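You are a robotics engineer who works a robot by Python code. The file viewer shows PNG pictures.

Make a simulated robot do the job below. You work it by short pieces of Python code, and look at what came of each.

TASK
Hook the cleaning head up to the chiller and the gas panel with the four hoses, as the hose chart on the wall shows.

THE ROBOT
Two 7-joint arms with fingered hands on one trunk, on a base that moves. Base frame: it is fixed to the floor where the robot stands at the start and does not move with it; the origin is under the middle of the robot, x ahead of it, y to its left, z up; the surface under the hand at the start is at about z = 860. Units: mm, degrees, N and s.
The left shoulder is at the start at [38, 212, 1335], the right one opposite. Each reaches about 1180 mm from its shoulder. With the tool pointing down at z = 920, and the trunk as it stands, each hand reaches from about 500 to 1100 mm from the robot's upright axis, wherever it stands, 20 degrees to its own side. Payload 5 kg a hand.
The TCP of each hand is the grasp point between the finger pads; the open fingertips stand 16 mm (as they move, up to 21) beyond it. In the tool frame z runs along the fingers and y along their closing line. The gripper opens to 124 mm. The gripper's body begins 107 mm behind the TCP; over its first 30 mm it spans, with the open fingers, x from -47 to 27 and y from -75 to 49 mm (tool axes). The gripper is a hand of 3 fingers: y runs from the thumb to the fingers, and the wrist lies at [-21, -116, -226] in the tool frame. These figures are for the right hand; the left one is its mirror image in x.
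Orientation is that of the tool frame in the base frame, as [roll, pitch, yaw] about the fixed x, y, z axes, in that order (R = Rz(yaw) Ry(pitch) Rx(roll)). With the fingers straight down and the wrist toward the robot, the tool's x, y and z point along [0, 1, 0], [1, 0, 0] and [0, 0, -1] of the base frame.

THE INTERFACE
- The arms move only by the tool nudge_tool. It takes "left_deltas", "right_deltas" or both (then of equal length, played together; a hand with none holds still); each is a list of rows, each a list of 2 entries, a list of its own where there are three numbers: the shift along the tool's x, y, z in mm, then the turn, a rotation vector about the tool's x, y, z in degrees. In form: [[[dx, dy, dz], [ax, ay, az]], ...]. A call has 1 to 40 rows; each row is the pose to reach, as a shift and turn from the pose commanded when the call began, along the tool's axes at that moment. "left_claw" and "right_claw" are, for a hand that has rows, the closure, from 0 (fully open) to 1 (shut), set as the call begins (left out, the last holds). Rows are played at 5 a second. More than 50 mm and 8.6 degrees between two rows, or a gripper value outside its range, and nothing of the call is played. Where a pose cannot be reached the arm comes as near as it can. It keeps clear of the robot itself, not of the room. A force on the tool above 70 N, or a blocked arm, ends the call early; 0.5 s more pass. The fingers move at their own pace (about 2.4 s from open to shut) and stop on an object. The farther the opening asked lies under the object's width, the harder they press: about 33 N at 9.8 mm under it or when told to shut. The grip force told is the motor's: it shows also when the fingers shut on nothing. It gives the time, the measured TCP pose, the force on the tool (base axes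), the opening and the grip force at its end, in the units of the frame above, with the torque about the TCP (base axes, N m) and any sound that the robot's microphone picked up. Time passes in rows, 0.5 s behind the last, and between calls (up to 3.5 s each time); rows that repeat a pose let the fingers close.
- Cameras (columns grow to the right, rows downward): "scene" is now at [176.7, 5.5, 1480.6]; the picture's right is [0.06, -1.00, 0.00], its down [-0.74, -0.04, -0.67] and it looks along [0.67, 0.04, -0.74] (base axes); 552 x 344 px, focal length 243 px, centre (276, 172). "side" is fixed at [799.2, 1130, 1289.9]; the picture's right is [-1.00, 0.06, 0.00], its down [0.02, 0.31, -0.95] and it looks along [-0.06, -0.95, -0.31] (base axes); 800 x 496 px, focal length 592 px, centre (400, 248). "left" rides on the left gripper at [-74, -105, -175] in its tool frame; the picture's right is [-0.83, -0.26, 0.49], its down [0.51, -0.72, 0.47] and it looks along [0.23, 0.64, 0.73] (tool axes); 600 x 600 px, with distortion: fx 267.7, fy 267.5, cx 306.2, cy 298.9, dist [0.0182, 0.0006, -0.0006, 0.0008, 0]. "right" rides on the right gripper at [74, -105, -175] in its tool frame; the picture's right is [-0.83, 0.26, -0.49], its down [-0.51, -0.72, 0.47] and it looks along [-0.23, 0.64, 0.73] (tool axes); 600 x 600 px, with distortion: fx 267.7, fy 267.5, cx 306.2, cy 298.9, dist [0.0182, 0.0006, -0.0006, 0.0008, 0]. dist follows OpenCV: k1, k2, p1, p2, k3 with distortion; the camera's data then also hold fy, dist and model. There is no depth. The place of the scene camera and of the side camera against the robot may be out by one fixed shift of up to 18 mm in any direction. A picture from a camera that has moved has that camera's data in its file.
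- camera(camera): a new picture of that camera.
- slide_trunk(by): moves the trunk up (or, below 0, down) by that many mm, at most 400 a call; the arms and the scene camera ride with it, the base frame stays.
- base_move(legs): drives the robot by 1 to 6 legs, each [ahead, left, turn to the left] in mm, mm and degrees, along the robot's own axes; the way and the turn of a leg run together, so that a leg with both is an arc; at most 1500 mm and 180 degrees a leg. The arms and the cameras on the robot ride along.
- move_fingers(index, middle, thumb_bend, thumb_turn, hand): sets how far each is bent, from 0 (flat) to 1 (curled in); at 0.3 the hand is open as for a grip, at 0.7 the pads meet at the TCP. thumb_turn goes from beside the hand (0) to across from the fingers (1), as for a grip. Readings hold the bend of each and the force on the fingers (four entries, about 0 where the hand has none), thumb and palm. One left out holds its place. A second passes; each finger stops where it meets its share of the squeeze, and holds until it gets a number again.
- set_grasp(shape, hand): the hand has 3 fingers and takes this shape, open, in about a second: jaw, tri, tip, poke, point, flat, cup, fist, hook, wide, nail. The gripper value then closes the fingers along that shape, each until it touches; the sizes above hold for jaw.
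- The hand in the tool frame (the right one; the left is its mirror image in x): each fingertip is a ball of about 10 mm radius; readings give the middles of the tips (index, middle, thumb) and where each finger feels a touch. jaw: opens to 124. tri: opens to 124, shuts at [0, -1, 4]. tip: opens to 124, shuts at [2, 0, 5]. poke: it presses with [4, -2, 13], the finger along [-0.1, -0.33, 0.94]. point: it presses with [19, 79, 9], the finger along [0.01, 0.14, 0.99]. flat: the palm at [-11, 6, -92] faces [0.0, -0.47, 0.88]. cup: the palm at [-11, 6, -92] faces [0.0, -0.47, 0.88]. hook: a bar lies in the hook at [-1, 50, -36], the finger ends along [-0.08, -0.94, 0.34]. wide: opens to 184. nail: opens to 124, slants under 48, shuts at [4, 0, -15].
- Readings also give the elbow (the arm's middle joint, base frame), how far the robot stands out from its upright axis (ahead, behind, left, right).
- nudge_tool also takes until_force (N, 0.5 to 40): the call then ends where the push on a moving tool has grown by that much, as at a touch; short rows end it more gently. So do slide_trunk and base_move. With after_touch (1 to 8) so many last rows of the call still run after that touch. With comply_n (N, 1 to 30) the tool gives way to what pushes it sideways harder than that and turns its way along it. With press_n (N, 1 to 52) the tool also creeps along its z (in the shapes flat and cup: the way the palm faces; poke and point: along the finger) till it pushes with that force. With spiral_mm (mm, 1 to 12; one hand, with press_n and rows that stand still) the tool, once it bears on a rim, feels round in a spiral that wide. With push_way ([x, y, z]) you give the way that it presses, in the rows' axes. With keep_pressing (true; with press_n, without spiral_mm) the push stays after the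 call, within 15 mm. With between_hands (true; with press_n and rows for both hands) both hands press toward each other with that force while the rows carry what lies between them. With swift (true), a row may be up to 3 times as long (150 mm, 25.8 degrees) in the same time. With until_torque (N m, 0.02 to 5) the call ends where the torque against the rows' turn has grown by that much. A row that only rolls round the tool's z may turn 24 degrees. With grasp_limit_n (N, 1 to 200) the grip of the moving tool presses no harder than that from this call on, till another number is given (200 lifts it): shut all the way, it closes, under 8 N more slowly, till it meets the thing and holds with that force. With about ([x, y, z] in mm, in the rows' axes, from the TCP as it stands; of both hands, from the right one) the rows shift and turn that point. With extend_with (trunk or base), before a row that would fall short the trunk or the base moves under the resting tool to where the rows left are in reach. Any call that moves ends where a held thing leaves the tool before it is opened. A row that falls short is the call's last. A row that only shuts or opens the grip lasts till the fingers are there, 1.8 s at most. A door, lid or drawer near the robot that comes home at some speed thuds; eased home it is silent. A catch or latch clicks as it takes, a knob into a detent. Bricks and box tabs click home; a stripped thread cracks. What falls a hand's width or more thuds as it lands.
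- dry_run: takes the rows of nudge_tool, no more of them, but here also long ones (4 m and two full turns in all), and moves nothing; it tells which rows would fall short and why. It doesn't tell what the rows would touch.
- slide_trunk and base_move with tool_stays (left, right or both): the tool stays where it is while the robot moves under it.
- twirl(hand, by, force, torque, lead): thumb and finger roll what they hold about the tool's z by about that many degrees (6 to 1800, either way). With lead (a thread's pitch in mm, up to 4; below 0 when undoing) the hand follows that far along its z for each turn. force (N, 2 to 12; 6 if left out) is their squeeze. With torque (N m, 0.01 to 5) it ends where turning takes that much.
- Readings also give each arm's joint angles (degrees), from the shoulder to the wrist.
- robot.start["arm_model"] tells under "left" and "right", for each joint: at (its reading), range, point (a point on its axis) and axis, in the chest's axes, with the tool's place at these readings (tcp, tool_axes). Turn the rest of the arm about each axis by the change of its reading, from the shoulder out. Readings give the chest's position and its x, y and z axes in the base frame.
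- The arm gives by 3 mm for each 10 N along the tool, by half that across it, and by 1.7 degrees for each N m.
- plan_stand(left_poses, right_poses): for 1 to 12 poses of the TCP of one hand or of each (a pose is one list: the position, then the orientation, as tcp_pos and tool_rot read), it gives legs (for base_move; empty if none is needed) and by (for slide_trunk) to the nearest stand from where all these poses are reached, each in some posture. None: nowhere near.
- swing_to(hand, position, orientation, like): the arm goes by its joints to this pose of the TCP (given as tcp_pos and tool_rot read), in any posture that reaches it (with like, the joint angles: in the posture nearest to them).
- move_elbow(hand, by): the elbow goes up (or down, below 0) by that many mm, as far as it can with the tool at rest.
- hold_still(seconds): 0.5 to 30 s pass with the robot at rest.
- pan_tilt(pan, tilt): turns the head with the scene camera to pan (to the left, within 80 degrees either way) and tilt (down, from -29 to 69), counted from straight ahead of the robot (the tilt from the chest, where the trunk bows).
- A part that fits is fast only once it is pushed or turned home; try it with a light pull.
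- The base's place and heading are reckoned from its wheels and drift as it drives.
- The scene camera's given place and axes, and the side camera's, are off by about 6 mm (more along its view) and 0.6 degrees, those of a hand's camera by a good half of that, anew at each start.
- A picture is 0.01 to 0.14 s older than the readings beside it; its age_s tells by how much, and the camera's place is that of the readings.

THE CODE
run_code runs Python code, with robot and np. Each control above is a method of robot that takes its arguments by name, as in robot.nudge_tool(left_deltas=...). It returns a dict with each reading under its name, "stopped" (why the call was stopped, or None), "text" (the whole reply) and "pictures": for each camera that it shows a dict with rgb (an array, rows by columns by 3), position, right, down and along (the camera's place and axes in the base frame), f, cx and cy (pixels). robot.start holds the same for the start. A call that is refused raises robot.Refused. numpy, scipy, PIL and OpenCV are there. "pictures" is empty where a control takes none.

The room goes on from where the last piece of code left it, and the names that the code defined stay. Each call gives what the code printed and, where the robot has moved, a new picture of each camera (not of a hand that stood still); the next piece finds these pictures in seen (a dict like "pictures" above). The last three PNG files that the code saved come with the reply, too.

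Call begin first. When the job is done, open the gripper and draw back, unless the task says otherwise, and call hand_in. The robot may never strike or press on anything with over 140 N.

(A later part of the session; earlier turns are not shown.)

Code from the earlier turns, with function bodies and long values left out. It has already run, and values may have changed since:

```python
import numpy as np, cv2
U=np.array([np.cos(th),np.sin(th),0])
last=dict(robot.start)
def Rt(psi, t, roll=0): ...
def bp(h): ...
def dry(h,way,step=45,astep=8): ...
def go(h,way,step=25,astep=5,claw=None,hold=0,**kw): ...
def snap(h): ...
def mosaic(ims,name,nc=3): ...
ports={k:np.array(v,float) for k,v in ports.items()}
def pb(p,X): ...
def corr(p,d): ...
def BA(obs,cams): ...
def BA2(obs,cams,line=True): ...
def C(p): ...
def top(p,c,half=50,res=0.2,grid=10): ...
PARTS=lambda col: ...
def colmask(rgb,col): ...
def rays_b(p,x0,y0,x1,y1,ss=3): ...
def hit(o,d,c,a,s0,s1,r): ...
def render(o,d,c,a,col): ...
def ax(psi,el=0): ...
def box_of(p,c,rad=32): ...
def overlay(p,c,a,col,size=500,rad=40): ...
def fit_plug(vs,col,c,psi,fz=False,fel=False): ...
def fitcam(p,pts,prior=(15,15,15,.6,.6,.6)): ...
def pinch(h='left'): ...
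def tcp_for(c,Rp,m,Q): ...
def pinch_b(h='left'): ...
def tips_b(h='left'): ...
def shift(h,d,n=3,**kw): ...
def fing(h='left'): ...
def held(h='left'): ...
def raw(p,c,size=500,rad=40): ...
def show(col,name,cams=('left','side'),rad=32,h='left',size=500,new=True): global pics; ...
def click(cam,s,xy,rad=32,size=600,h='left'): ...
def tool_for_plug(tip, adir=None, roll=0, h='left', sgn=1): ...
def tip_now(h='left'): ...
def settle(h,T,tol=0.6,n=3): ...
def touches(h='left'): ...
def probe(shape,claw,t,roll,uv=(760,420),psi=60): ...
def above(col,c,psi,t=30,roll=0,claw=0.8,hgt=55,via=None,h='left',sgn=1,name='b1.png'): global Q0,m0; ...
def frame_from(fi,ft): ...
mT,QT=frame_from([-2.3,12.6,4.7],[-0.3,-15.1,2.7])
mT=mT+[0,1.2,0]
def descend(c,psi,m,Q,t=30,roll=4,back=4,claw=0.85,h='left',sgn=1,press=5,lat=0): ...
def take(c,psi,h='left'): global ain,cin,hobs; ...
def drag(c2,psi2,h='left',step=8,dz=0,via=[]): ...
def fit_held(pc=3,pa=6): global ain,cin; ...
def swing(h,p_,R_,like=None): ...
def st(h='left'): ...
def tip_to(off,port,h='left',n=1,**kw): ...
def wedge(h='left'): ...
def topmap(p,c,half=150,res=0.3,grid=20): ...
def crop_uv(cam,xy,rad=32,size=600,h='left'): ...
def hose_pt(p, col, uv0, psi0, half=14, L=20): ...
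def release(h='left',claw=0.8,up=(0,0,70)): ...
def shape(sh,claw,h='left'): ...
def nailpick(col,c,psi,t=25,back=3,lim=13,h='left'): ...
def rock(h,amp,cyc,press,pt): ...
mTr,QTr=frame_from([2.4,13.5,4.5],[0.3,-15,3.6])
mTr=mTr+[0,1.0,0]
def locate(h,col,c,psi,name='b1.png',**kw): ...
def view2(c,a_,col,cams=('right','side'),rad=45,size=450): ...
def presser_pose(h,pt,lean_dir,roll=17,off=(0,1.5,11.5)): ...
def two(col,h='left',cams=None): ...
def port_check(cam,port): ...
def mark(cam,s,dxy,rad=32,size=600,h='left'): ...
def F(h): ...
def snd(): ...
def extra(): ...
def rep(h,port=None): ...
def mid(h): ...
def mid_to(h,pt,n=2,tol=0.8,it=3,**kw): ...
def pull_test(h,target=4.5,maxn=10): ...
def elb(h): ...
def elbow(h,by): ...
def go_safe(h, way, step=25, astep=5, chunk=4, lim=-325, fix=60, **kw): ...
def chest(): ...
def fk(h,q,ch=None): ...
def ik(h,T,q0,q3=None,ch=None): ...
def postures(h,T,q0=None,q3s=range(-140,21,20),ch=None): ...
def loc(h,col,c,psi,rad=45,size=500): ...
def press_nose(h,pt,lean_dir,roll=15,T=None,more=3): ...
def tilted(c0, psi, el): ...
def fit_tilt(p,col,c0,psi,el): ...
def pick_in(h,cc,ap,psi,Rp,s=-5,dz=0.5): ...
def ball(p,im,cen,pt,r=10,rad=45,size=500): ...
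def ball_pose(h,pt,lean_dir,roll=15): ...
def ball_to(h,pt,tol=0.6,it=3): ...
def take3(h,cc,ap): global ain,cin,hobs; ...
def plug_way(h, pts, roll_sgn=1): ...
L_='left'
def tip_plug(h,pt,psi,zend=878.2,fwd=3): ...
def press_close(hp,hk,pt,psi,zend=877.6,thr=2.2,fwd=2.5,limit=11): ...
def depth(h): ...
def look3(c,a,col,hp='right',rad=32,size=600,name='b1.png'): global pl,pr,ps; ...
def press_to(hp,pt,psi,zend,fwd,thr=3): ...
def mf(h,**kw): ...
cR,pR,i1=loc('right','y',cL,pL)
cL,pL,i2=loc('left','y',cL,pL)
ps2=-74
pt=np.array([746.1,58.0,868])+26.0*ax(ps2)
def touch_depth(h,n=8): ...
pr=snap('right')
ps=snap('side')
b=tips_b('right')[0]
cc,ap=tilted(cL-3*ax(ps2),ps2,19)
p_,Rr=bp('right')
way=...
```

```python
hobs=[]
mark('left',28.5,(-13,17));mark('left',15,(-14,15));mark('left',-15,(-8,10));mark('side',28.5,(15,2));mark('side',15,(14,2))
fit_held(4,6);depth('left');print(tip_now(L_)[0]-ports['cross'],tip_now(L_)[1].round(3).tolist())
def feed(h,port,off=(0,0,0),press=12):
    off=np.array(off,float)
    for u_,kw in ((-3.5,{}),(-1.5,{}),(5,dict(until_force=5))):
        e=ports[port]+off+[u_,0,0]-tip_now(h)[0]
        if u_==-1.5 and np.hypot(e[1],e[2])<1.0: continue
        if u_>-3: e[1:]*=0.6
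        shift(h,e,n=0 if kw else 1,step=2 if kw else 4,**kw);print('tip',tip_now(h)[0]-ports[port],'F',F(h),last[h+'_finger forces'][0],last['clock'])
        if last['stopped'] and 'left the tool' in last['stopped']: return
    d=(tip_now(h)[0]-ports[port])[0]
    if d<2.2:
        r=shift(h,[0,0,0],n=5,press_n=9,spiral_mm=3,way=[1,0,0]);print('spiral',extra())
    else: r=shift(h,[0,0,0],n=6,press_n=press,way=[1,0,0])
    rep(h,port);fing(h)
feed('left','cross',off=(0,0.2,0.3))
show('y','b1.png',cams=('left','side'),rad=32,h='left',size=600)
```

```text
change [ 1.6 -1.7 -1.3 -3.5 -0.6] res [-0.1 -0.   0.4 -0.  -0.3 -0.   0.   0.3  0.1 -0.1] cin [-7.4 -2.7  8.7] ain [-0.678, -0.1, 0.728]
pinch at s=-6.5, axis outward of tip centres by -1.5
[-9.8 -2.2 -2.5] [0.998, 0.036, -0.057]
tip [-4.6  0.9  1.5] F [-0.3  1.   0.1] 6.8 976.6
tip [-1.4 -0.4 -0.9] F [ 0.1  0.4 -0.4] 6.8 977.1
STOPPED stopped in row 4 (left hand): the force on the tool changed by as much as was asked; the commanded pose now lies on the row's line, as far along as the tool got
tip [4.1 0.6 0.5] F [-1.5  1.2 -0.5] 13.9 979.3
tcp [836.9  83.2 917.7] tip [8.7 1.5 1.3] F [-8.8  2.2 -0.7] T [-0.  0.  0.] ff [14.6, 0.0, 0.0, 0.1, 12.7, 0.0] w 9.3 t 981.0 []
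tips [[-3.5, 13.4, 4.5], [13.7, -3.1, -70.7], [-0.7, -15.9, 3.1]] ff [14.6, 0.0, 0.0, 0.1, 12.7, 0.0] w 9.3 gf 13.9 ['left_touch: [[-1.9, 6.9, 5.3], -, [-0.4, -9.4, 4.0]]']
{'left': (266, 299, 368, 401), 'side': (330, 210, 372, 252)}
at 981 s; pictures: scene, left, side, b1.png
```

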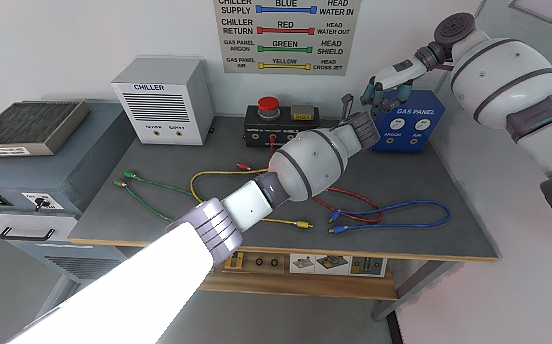

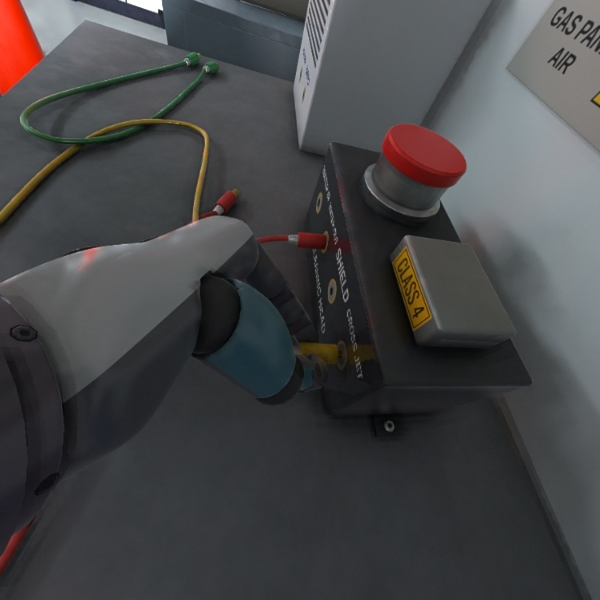

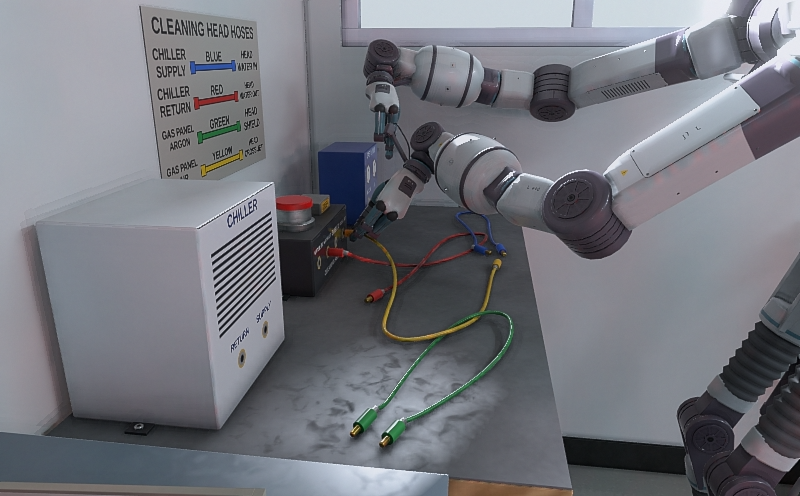

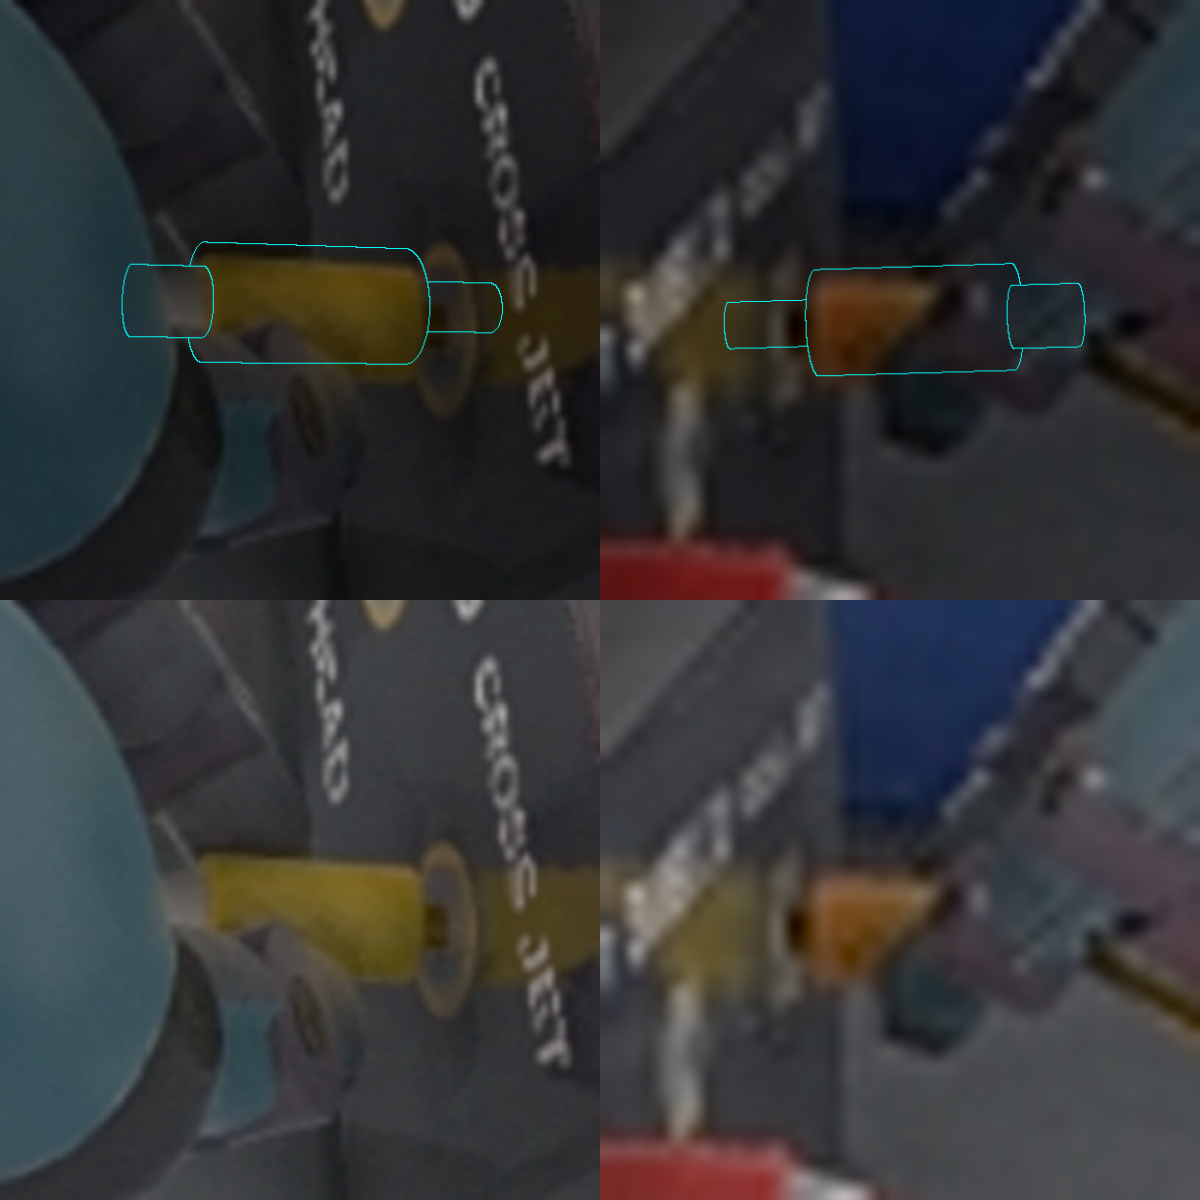

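```python
shift('left',[0,0,-1.0],n=1,grasp_limit_n=200);rep('left','cross')
r=shift('left',[0,0,0],n=10,press_n=28,way=[1,0,0]);rep('left','cross');fing('left');print(mid('left'))
if 'snap' in last['text']: pull_test('left')
show('y','b1.png',cams=('left','side'),rad=32,h='left',size=500)
```

```text
tcp [837.1  81.6 917.6] tip [ 9.  -0.1  1.2] F [-6.9  2.1  0.1] T [0. 0. 0.] ff [32.3, 0.0, 0.0, 0.0, 30.3, 0.0] w 7.9 t 981.8 []
tcp [847.6  83.  919. ] tip [19.5  1.4  2.5] F [-24.7   1.8   0.4] T [-0.1  0.1  0.2] ff [34.6, 0.1, 0.0, 0.1, 33.6, 0.0] w 8.0 t 984.3 ['heard: snap']
tips [[-2.8, 13.9, 5.0], [13.7, -3.1, -70.7], [4.7, -14.3, 2.4]] ff [34.6, 0.1, 0.0, 0.1, 33.6, 0.0] w 8.0 gf 33.1 ['left_touch: [[-2.4, 7.3, 4.6], -, [3.8, -7.5, 2.7]]', 'heard: snap']
[849.5  82.4 915.7]
 pull F [-11.3   1.    1.9] mid [849.1  80.2 915.6] []
 pull F [1.1 0.1 4.7] mid [847.9  81.7 914.9] []
 pull F [4.1 0.8 2.8] mid [849.1  81.1 914.9] []
{'left': (267, 301, 369, 403), 'side': (326, 210, 368, 252)}
at 987 s; pictures: scene, left, side, b1.png
```

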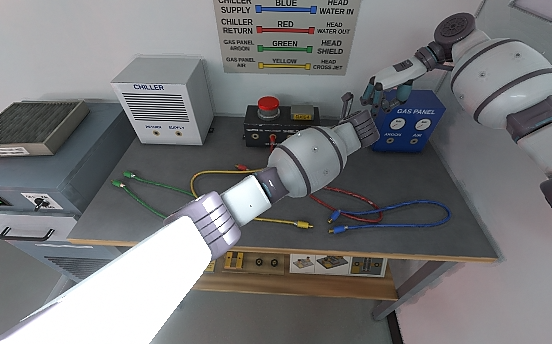

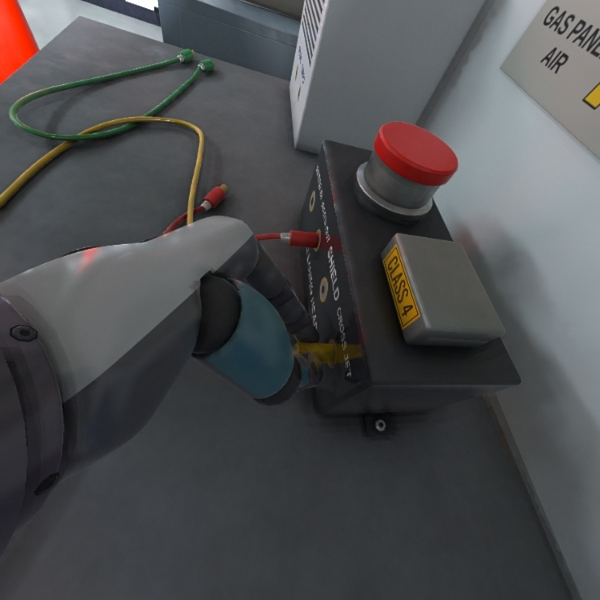

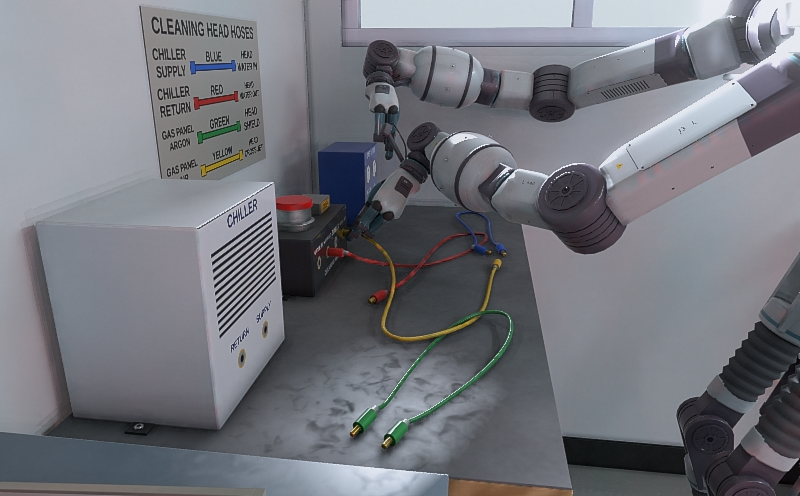

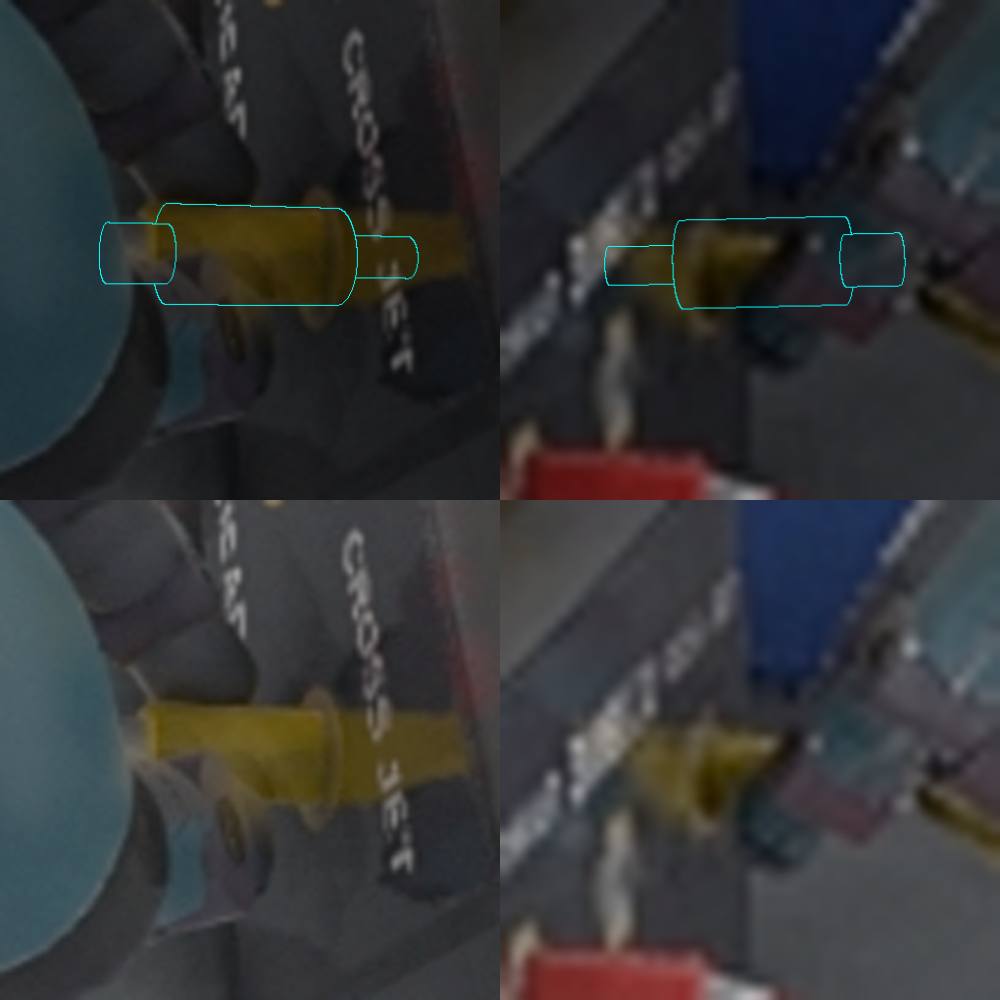

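```python
def let_go(h,back=(-45,0,40)):
    shift(h,[1.5,0,0],n=3,claw=0.78);rep(h)
    p_,R_=bp(h);o=R_[:,2]-U*(R_[:,2]@U);o/=np.linalg.norm(o)
    shift(h,-o*30+np.array([-4,0,0]),n=0,step=10,until_force=6);shift(h,back,n=0,step=20);rep(h)
let_go('left')
Tk=tcp_for([545,150,960],Rt(80,-27,1.5),mT,QT)
p_,Rl=bp('left');go('left',[(p_+[-60,30,40],Rl),Tk],step=25,astep=6,hold=2,claw=0.86);st('left')
cL,pL,i2=loc('left','y',[538,100,868],-100)
pl=snap('left');mosaic([topmap(pl,[640,60,866],220,0.55,20)[:800,:800],cv2.resize(i2,(800,800))],'b1.png',2)
print('natural pick');postures('left',tcp_for([*cL[:2],874],Rt(pL,27,1.5),mT,QT),q0=[110,30,-120,90,100,-90,-110],q3s=(-145,-130,-115,-100,-80,-60))
for cq,pq in (([620,-60,900],-80),([720,-220,900],-45),([835,-294,914],0)):
    print(cq,pq);postures('left',tcp_for(cq,Rt(pq,27 if pq else 42,1.5),mT,QT),q0=[100,20,-110,70,80,-70,-70],q3s=(-140,-120,-100,-80))
```

```text
tcp [846.9  81.  916.9] tip  F [-0.9  0.   0.2] T [0. 0. 0.] ff [0.1, 0.0, 0.0, 0.0, 0.0, 0.0] w 26.9 t 987.9 []
tcp [797.   76.5 987.6] tip  F [0.1 0.2 0.4] T [-0. -0.  0.] ff [0.1, 0.0, 0.0, 0.0, 0.0, 0.1] w 28.1 t 991.5 []
left uvz [543.7 155.5 961.6] F [-0.5 -0.9 -0.2] w 16.9 gf 0.0 elb [217. 625. 980.] j [40, 37, -40, 131, 31, -74, 64] t 997.2
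left sees [537.7 104.  868. ] -98.1 0.12
natural pick
[116, 12, -140, 87, 163, -64, -167] err 0.1 elb [ 502.  437. 1389.] wr [ 677.  172. 1080.]
[111, 17, -130, 87, 152, -67, -159] err 0.0 elb [ 497.  475. 1349.] wr [ 677.  172. 1080.]
[102, 23, -115, 87, 138, -74, -149] err 0.0 elb [ 482.  515. 1282.] wr [ 677.  172. 1080.]
[92, 26, -100, 87, 126, -81, -142] err 0.0 elb [ 462.  535. 1215.] wr [ 677.  172. 1080.]
[78, 26, -80, 87, 112, -93, -136] err 0.0 elb [ 427.  535. 1128.] wr [ 677.  172. 1080.]
[65, 21, -60, 87, 99, -106, -132] err 0.0 elb [ 386.  505. 1045.] wr [ 677.  172. 1080.]
[620, -60, 900] -80
[109, 4, -126, 69, 163, -62, -146] err 0.2 elb [ 511.  359. 1333.] wr [ 731.   48. 1106.]
[106, 6, -120, 69, 155, -63, -142] err 0.0 elb [ 510.  374. 1309.] wr [ 731.   48. 1106.]
[94, 10, -100, 69, 133, -71, -131] err 0.0 elb [ 497.  404. 1228.] wr [ 731.   48. 1106.]
[83, 10, -80, 69, 114, -81, -124] err 0.0 elb [ 470.  404. 1146.] wr [ 731.   48. 1106.]
[720, -220, 900] -45
[103, -10, -121, 49, 163, -43, -120] err 0.3 elb [ 495.  248. 1286.] wr [ 749.  -68. 1106.]
[102, -9, -120, 49, 161, -43, -119] err 0.0 elb [ 495.  250. 1282.] wr [ 749.  -68. 1106.]
[93, -6, -100, 49, 132, -48, -108] err 0.0 elb [ 489.  272. 1222.] wr [ 749.  -68. 1106.]
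[84, -6, -80, 49, 108, -57, -101] err 0.0 elb [ 470.  272. 1162.] wr [ 749.  -68. 1106.]
[835, -294, 914] 0
[103, -22, -132, 43, 66, -8, 6] err 0.4 elb [ 462.  155. 1287.] wr [ 698. -165. 1091.]
[99, -19, -120, 43, 65, -13, -7] err 0.0 elb [ 466.  173. 1259.] wr [ 698. -165. 1091.]
[91, -16, -100, 43, 57, -21, -22] err 0.0 elb [ 462.  191. 1207.] wr [ 698. -165. 1091.]
[82, -16, -80, 43, 47, -28, -35] err 0.0 elb [ 443.  191. 1155.] wr [ 698. -165. 1091.]
at 997 s; pictures: scene, left, side, b1.png
```

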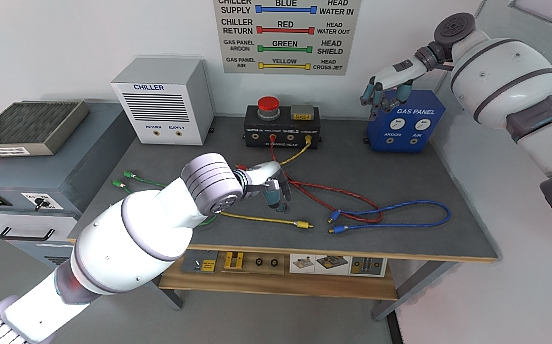

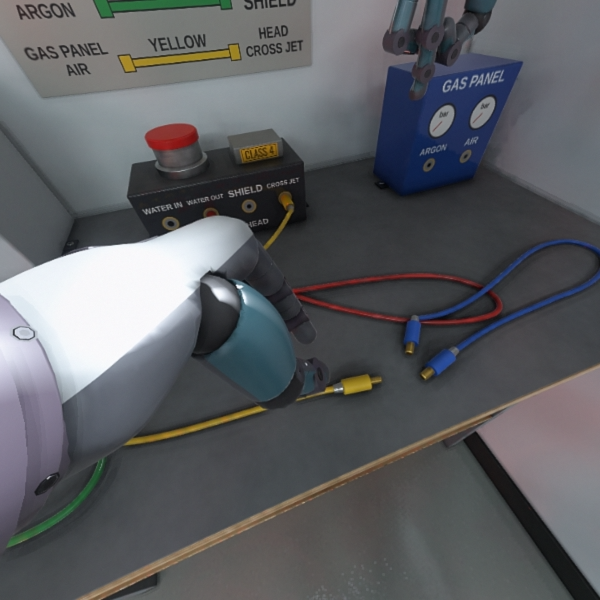

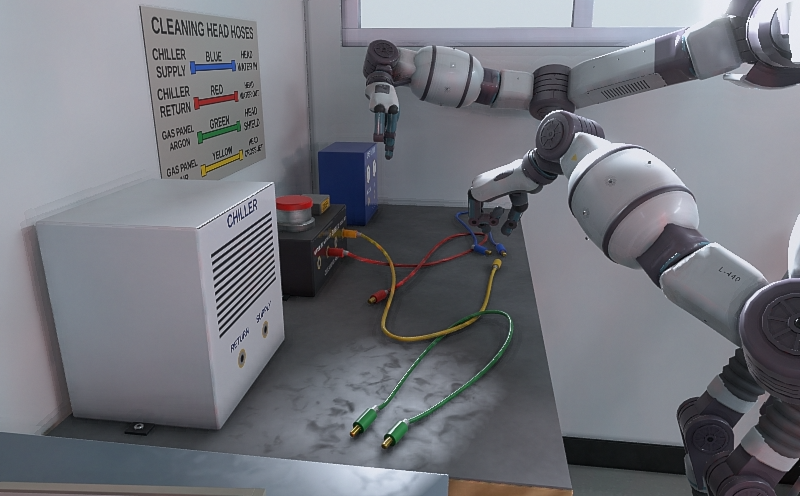

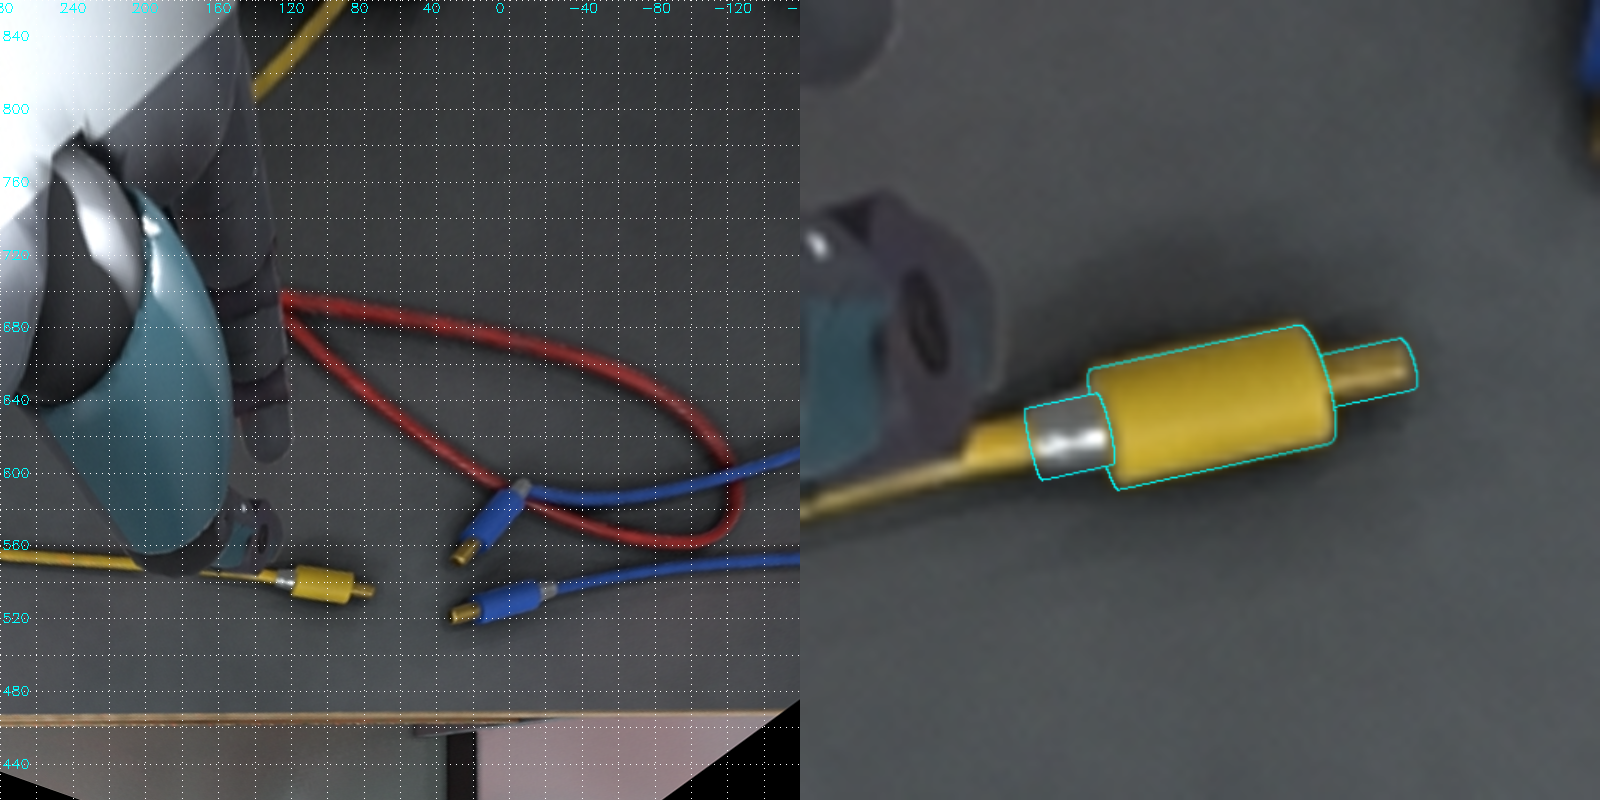

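```python
c,psi=cL.copy(),pL
Tn=tcp_for([*(c+0*ax(psi))[:2],935],Rt(psi,27,1.5),mT,QT)
elbow('left',200)
way=[(np.array([560,170,980.]),Rt(20,0,0)),(np.array([550,150,980.]),Rt(-45,15,0)),(Tn[0]+[0,0,30],Tn[1]),Tn]
print(dry('left',way))
go('left',way[:2],step=25,astep=6,hold=0);st('left')
go('left',way[2:],step=20,astep=5,hold=2);st('left')
cL,pL,i2=loc('left','y',c,psi)
elbow('right',-110)
pt=c+32*ax(psi);Tp=ball_pose('right',[pt[0],pt[1],904],psi)
go_safe('right',[(np.array([680,-60,1000.]),Rt(175,0,-12)),(Tp[0]+[0,-50,50],Tp[1])],step=20,astep=5,chunk=3,lim=-285,fix=-50)
mosaic([i2],'b1.png',1)
```

```text
left uvz [545.  153.2 961.8] F [0.5 0.2 0. ] w 16.9 gf 0.0 elb [ 324.  710. 1184.] j [79, 52, -86, 131, 30, -57, 96] t 999.4
every row is in reach
left fingertips at the last pose, as now bent (base frame): [[530.0, 5.0, 935.0], [560.0, 10.0, 994.0], [566.0, -8.0, 935.0]]
left uvz [550.  151.9 981.4] F [ 0.4 -0.  -0.9] w 16.9 gf 0.0 elb [ 411.  650. 1274.] j [98, 42, -95, 108, 114, -58, -84] t 1004.8
left uvz [536.7 103.9 935.5] F [-0.2  0.7  0. ] w 16.9 gf 0.0 elb [ 458.  547. 1216.] j [91, 28, -92, 91, 124, -86, -136] t 1008.1
left sees [537.3 103.3 868. ] -99.8 0.177
right uvz [ 799.9  -92.6 1060. ] F [0.2 0.1 0. ] w 0.2 gf 0.1 elb [ 425. -217. 1110.] j [72, 19, -10, 60, 73, -112, -77] t 1009.7
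elbow [ 312.9 -305.  1028.1]
right uvz [ 698.8  -63.3 1006.9] F [-0.5  0.6 -0.4] w 0.2 gf 0.1 elb [ 330. -195.  982.] j [52, 15, 3, 88, 68, -112, -63] t 1012.9
right uvz [535.2  19.9 957. ] F [-0.4 -0.1  0.1] w 0.2 gf 0.1 elb [ 167. -256.  914.] j [30, 24, -6, 117, 76, -94, -47] t 1016.7
at 1017 s; pictures: scene, right, left, side, b1.png
```

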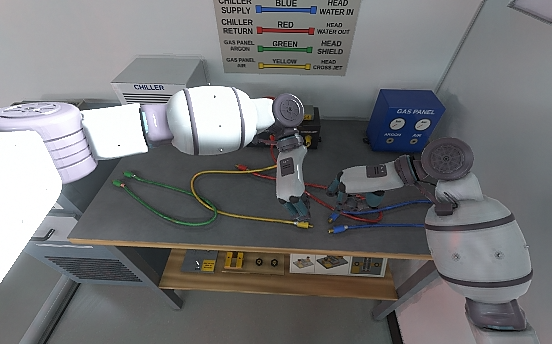

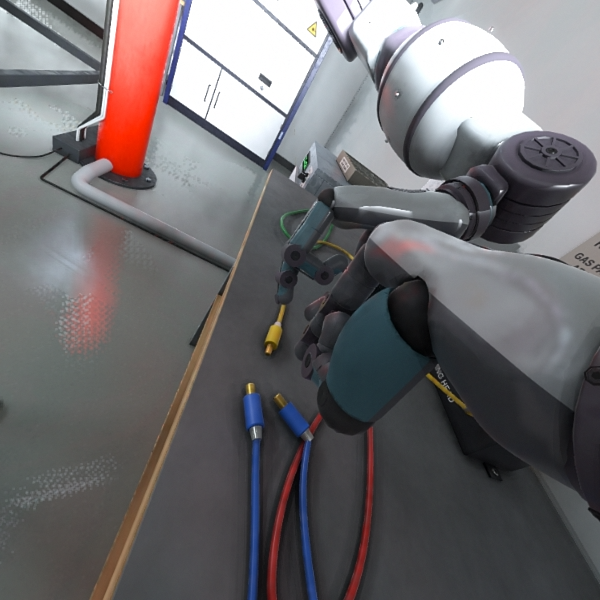

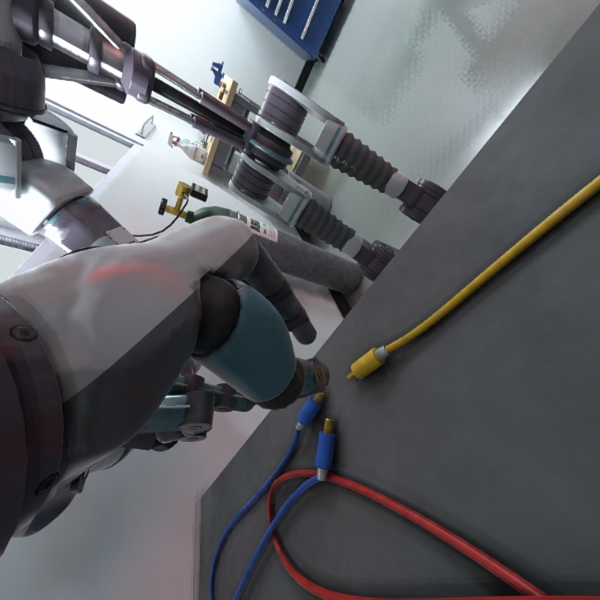

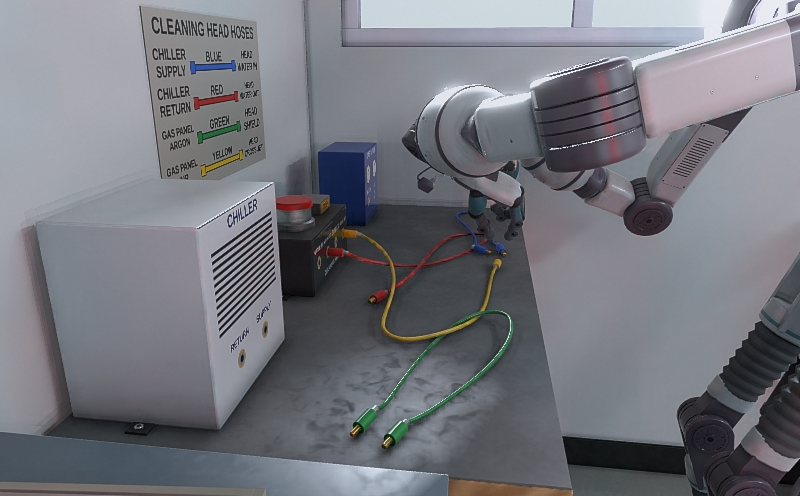

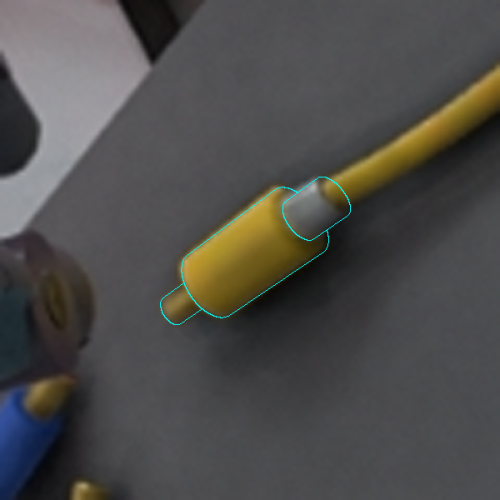

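```python
psi=-98.7
Tn=tcp_for([*(c-22*ax(psi))[:2],915],Rt(psi,27,1.5),mT,QT);go('left',[Tn],step=12,hold=1)
pt=c+33*ax(psi);Tp=ball_pose('right',[pt[0],pt[1],904],psi);go('right',[Tp],step=15,hold=2);st('right')
def measure(col,c,psi,hp='right'):
    global cR,pR,cL,pL,pl,pr,ps
    cR,pR,i1=loc('right',col,c,psi);cL,pL,i2=loc('left',col,c,psi)
    pl=snap('left');pr=snap('right');ps=snap('side');ft=tips_b(hp)[0];cs=cL if hp=='right' else cR
    mosaic([ball(pr,i1,cR,ft,8),ball(pl,i2,cL,ft,8),ball(ps,overlay(ps,cs,ax(pL),col,500,45),cs,ft,8)],'b1.png',3);print('ball',ft)
measure('y',c,psi)
```

```text
right uvz [533.4  66.5 907.7] F [-0.4  0.6  0.2] w 0.2 gf 0.0 elb [ 153. -226.  900.] j [28, 21, -10, 115, 69, -89, -49] t 1019.5
right sees [536.  106.7 868. ] -97.2 0.226
left sees [537.7 105.7 868. ] -98.8 0.316
ball [529.4  69.5 903.7]
at 1020 s; pictures: scene, right, left, side, b1.png
```

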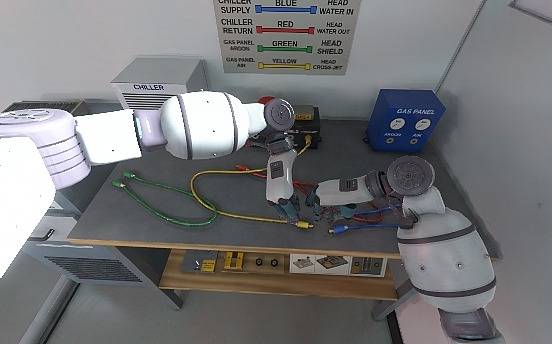

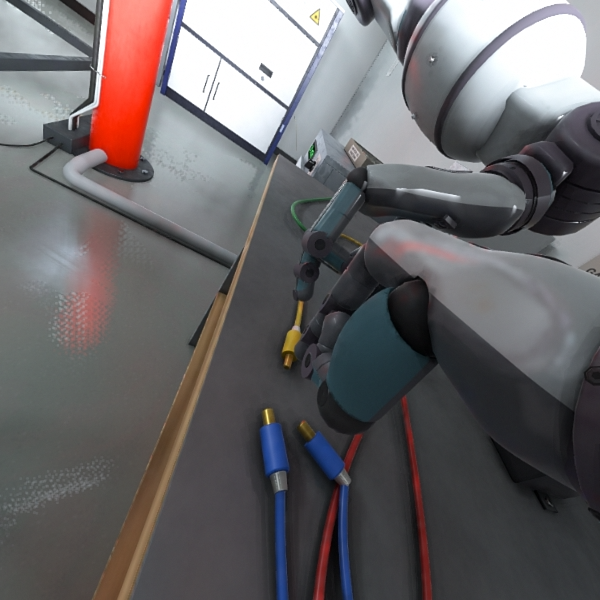

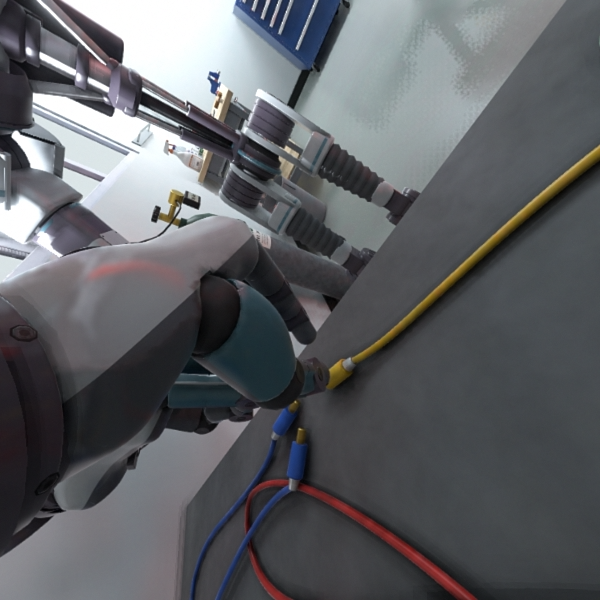

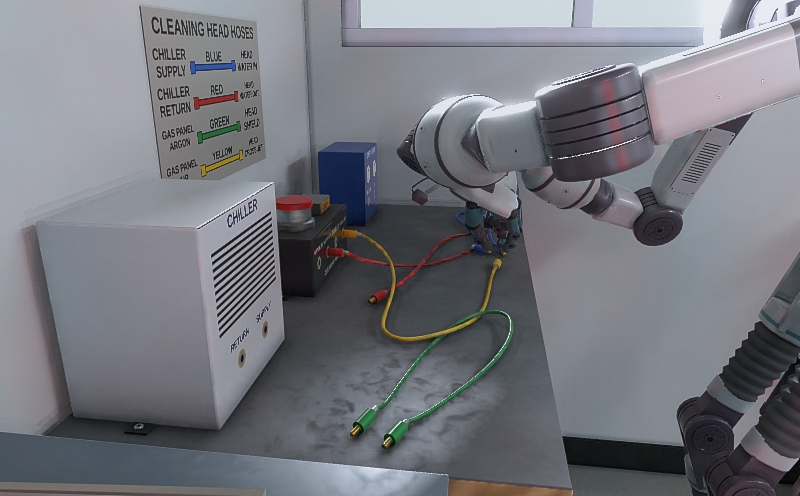

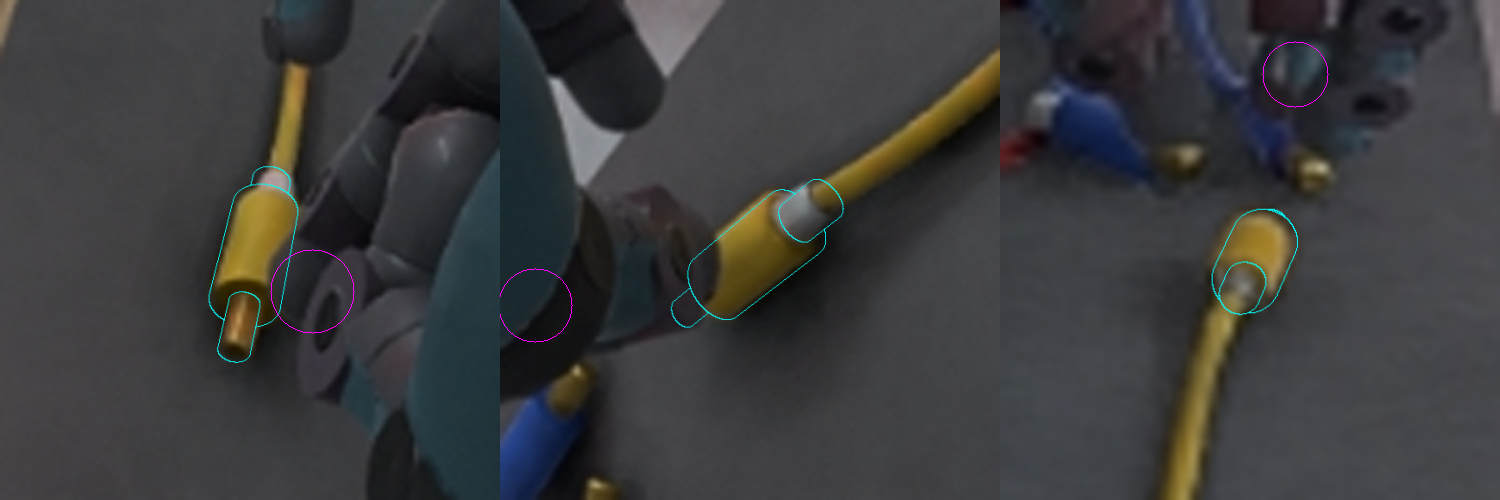

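```python
y2R=np.array([536.4,106.2,868]);y2L=np.array([537.5,103.8,868]);y2psi=-98.2
for T in [(np.array([440,-130,1000.]),Rt(170,0,-15)),(np.array([420,-180,1000.]),Rt(150,0,-10)),(np.array([450,-230,1000.]),Rt(120,0,-10)),(np.array([400,-150,960.]),Rt(172,0,-15))]:
    print(T[0]);postures('right',T,q3s=(-15,0,15,30))
```

```text
[ 440. -130. 1000.]
[16, 83, -15, 125, 120, -49, -64] err 0.0 elb [  64. -537. 1262.] wr [ 431. -301. 1188.]
[9, 70, 0, 125, 110, -61, -56] err 0.0 elb [  42. -512. 1163.] wr [ 431. -301. 1188.]
[16, 36, 15, 125, 92, -97, -50] err 0.0 elb [  60. -355.  953.] wr [ 431. -301. 1188.]
[21, 21, 22, 125, 85, -114, -50] err 0.1 elb [ 102. -247.  896.] wr [ 431. -301. 1188.]
[ 420. -180. 1000.]
[-5, 54, 23, 132, 90, -71, -37] err 0.9 elb [ -38. -459. 1071.] wr [ 363. -323. 1202.]
[-5, 54, 23, 132, 90, -71, -37] err 0.6 elb [ -38. -459. 1070.] wr [ 362. -323. 1202.]
[-5, 54, 23, 132, 90, -71, -37] err 0.2 elb [ -39. -458. 1070.] wr [ 362. -323. 1202.]
[14, 22, 30, 132, 76, -108, -41] err 0.0 elb [  46. -262.  897.] wr [ 362. -323. 1202.]
[ 450. -230. 1000.]
[-7, 47, 29, 135, 68, -69, -11] err 0.9 elb [ -68. -423. 1032.] wr [ 329. -324. 1202.]
[-7, 47, 29, 135, 68, -69, -11] err 0.6 elb [ -68. -423. 1031.] wr [ 329. -325. 1202.]
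[-7, 47, 29, 135, 68, -69, -12] err 0.3 elb [ -69. -422. 1031.] wr [ 328. -325. 1202.]
[1, 35, 30, 135, 65, -82, -17] err 0.0 elb [ -41. -354.  958.] wr [ 328. -325. 1202.]
[ 400. -150.  960.]
[-10, 78, 7, 126, 118, -52, -70] err 1.6 elb [  20. -533. 1234.] wr [ 399. -321. 1148.]
[-10, 77, 8, 126, 117, -53, -69] err 0.5 elb [  15. -531. 1225.] wr [ 398. -321. 1148.]
[2, 48, 15, 126, 99, -83, -59] err 0.0 elb [ -14. -423. 1019.] wr [ 397. -321. 1148.]
[14, 21, 26, 126, 86, -114, -57] err 0.1 elb [  44. -248.  891.] wr [ 397. -322. 1148.]
at 1020 s; pictures: none, as the robot has not moved
```

```python
import inspect
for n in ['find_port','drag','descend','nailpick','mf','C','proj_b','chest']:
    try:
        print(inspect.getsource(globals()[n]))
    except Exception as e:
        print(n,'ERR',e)
print(mT,QT,mTr,QTr)
from PIL import Image
ps=snap('side');pc=snap('scene');pl=snap('left');pr=snap('right')
Image.fromarray(ps['rgb']).resize((1600,992),Image.LANCZOS).save('a1.png')
Image.fromarray(pc['rgb']).resize((1656,1032),Image.LANCZOS).save('a2.png')
Image.fromarray(np.hstack([pl['rgb'],pr['rgb']])).save('a3.png')
st('left'); st('right')
```

```text
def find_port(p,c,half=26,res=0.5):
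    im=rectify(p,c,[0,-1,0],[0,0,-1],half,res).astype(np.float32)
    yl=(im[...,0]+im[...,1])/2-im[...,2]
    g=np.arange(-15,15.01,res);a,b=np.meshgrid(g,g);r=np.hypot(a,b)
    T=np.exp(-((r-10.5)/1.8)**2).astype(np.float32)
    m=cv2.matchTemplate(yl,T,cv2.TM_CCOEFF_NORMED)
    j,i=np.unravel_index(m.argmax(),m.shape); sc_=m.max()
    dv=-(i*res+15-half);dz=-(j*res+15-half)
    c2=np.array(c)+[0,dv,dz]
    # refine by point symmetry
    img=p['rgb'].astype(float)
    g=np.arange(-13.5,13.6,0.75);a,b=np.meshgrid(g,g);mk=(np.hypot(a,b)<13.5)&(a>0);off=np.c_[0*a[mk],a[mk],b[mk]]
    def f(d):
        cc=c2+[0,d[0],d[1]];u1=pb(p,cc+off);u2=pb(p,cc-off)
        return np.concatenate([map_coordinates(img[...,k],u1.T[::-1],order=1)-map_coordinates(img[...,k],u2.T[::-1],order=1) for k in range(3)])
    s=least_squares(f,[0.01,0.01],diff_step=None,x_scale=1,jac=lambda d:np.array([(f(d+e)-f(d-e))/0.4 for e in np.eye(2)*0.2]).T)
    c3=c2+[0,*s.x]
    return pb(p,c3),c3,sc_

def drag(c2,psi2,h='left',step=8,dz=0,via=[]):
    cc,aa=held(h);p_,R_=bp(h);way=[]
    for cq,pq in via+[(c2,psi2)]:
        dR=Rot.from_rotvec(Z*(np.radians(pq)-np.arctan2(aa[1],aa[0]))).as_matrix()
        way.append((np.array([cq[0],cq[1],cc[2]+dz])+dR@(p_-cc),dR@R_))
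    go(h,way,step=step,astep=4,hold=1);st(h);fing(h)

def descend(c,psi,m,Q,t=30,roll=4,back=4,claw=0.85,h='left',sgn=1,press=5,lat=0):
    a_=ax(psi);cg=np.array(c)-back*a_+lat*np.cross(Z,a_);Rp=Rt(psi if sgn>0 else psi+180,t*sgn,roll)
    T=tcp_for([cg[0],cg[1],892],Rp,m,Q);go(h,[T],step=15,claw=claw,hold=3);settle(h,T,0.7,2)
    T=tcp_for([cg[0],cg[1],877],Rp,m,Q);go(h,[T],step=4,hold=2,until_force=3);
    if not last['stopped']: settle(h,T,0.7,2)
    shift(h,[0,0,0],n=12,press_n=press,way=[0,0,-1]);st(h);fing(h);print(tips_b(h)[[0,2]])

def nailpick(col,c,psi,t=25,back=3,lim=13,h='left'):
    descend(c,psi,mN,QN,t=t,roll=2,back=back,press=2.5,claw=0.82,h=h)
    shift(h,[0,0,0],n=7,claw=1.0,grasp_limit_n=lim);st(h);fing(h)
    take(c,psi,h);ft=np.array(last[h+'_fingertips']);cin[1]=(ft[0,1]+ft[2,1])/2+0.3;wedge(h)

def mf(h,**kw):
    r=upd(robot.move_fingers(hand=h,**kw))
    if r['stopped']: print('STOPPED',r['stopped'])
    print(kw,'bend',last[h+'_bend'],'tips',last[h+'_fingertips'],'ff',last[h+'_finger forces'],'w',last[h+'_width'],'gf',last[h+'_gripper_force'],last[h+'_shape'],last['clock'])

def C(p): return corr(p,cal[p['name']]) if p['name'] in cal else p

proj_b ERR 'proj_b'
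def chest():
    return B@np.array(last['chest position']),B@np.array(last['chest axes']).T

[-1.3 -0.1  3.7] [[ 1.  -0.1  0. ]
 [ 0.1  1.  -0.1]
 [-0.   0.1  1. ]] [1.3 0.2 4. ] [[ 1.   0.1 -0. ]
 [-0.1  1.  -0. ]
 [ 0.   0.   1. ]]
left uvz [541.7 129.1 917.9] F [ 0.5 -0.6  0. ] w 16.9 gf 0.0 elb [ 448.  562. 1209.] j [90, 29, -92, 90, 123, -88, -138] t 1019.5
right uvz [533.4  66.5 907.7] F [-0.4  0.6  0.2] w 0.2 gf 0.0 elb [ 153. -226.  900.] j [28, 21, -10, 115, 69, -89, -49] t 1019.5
at 1020 s; pictures: a1.png, a2.png, a3.png
```

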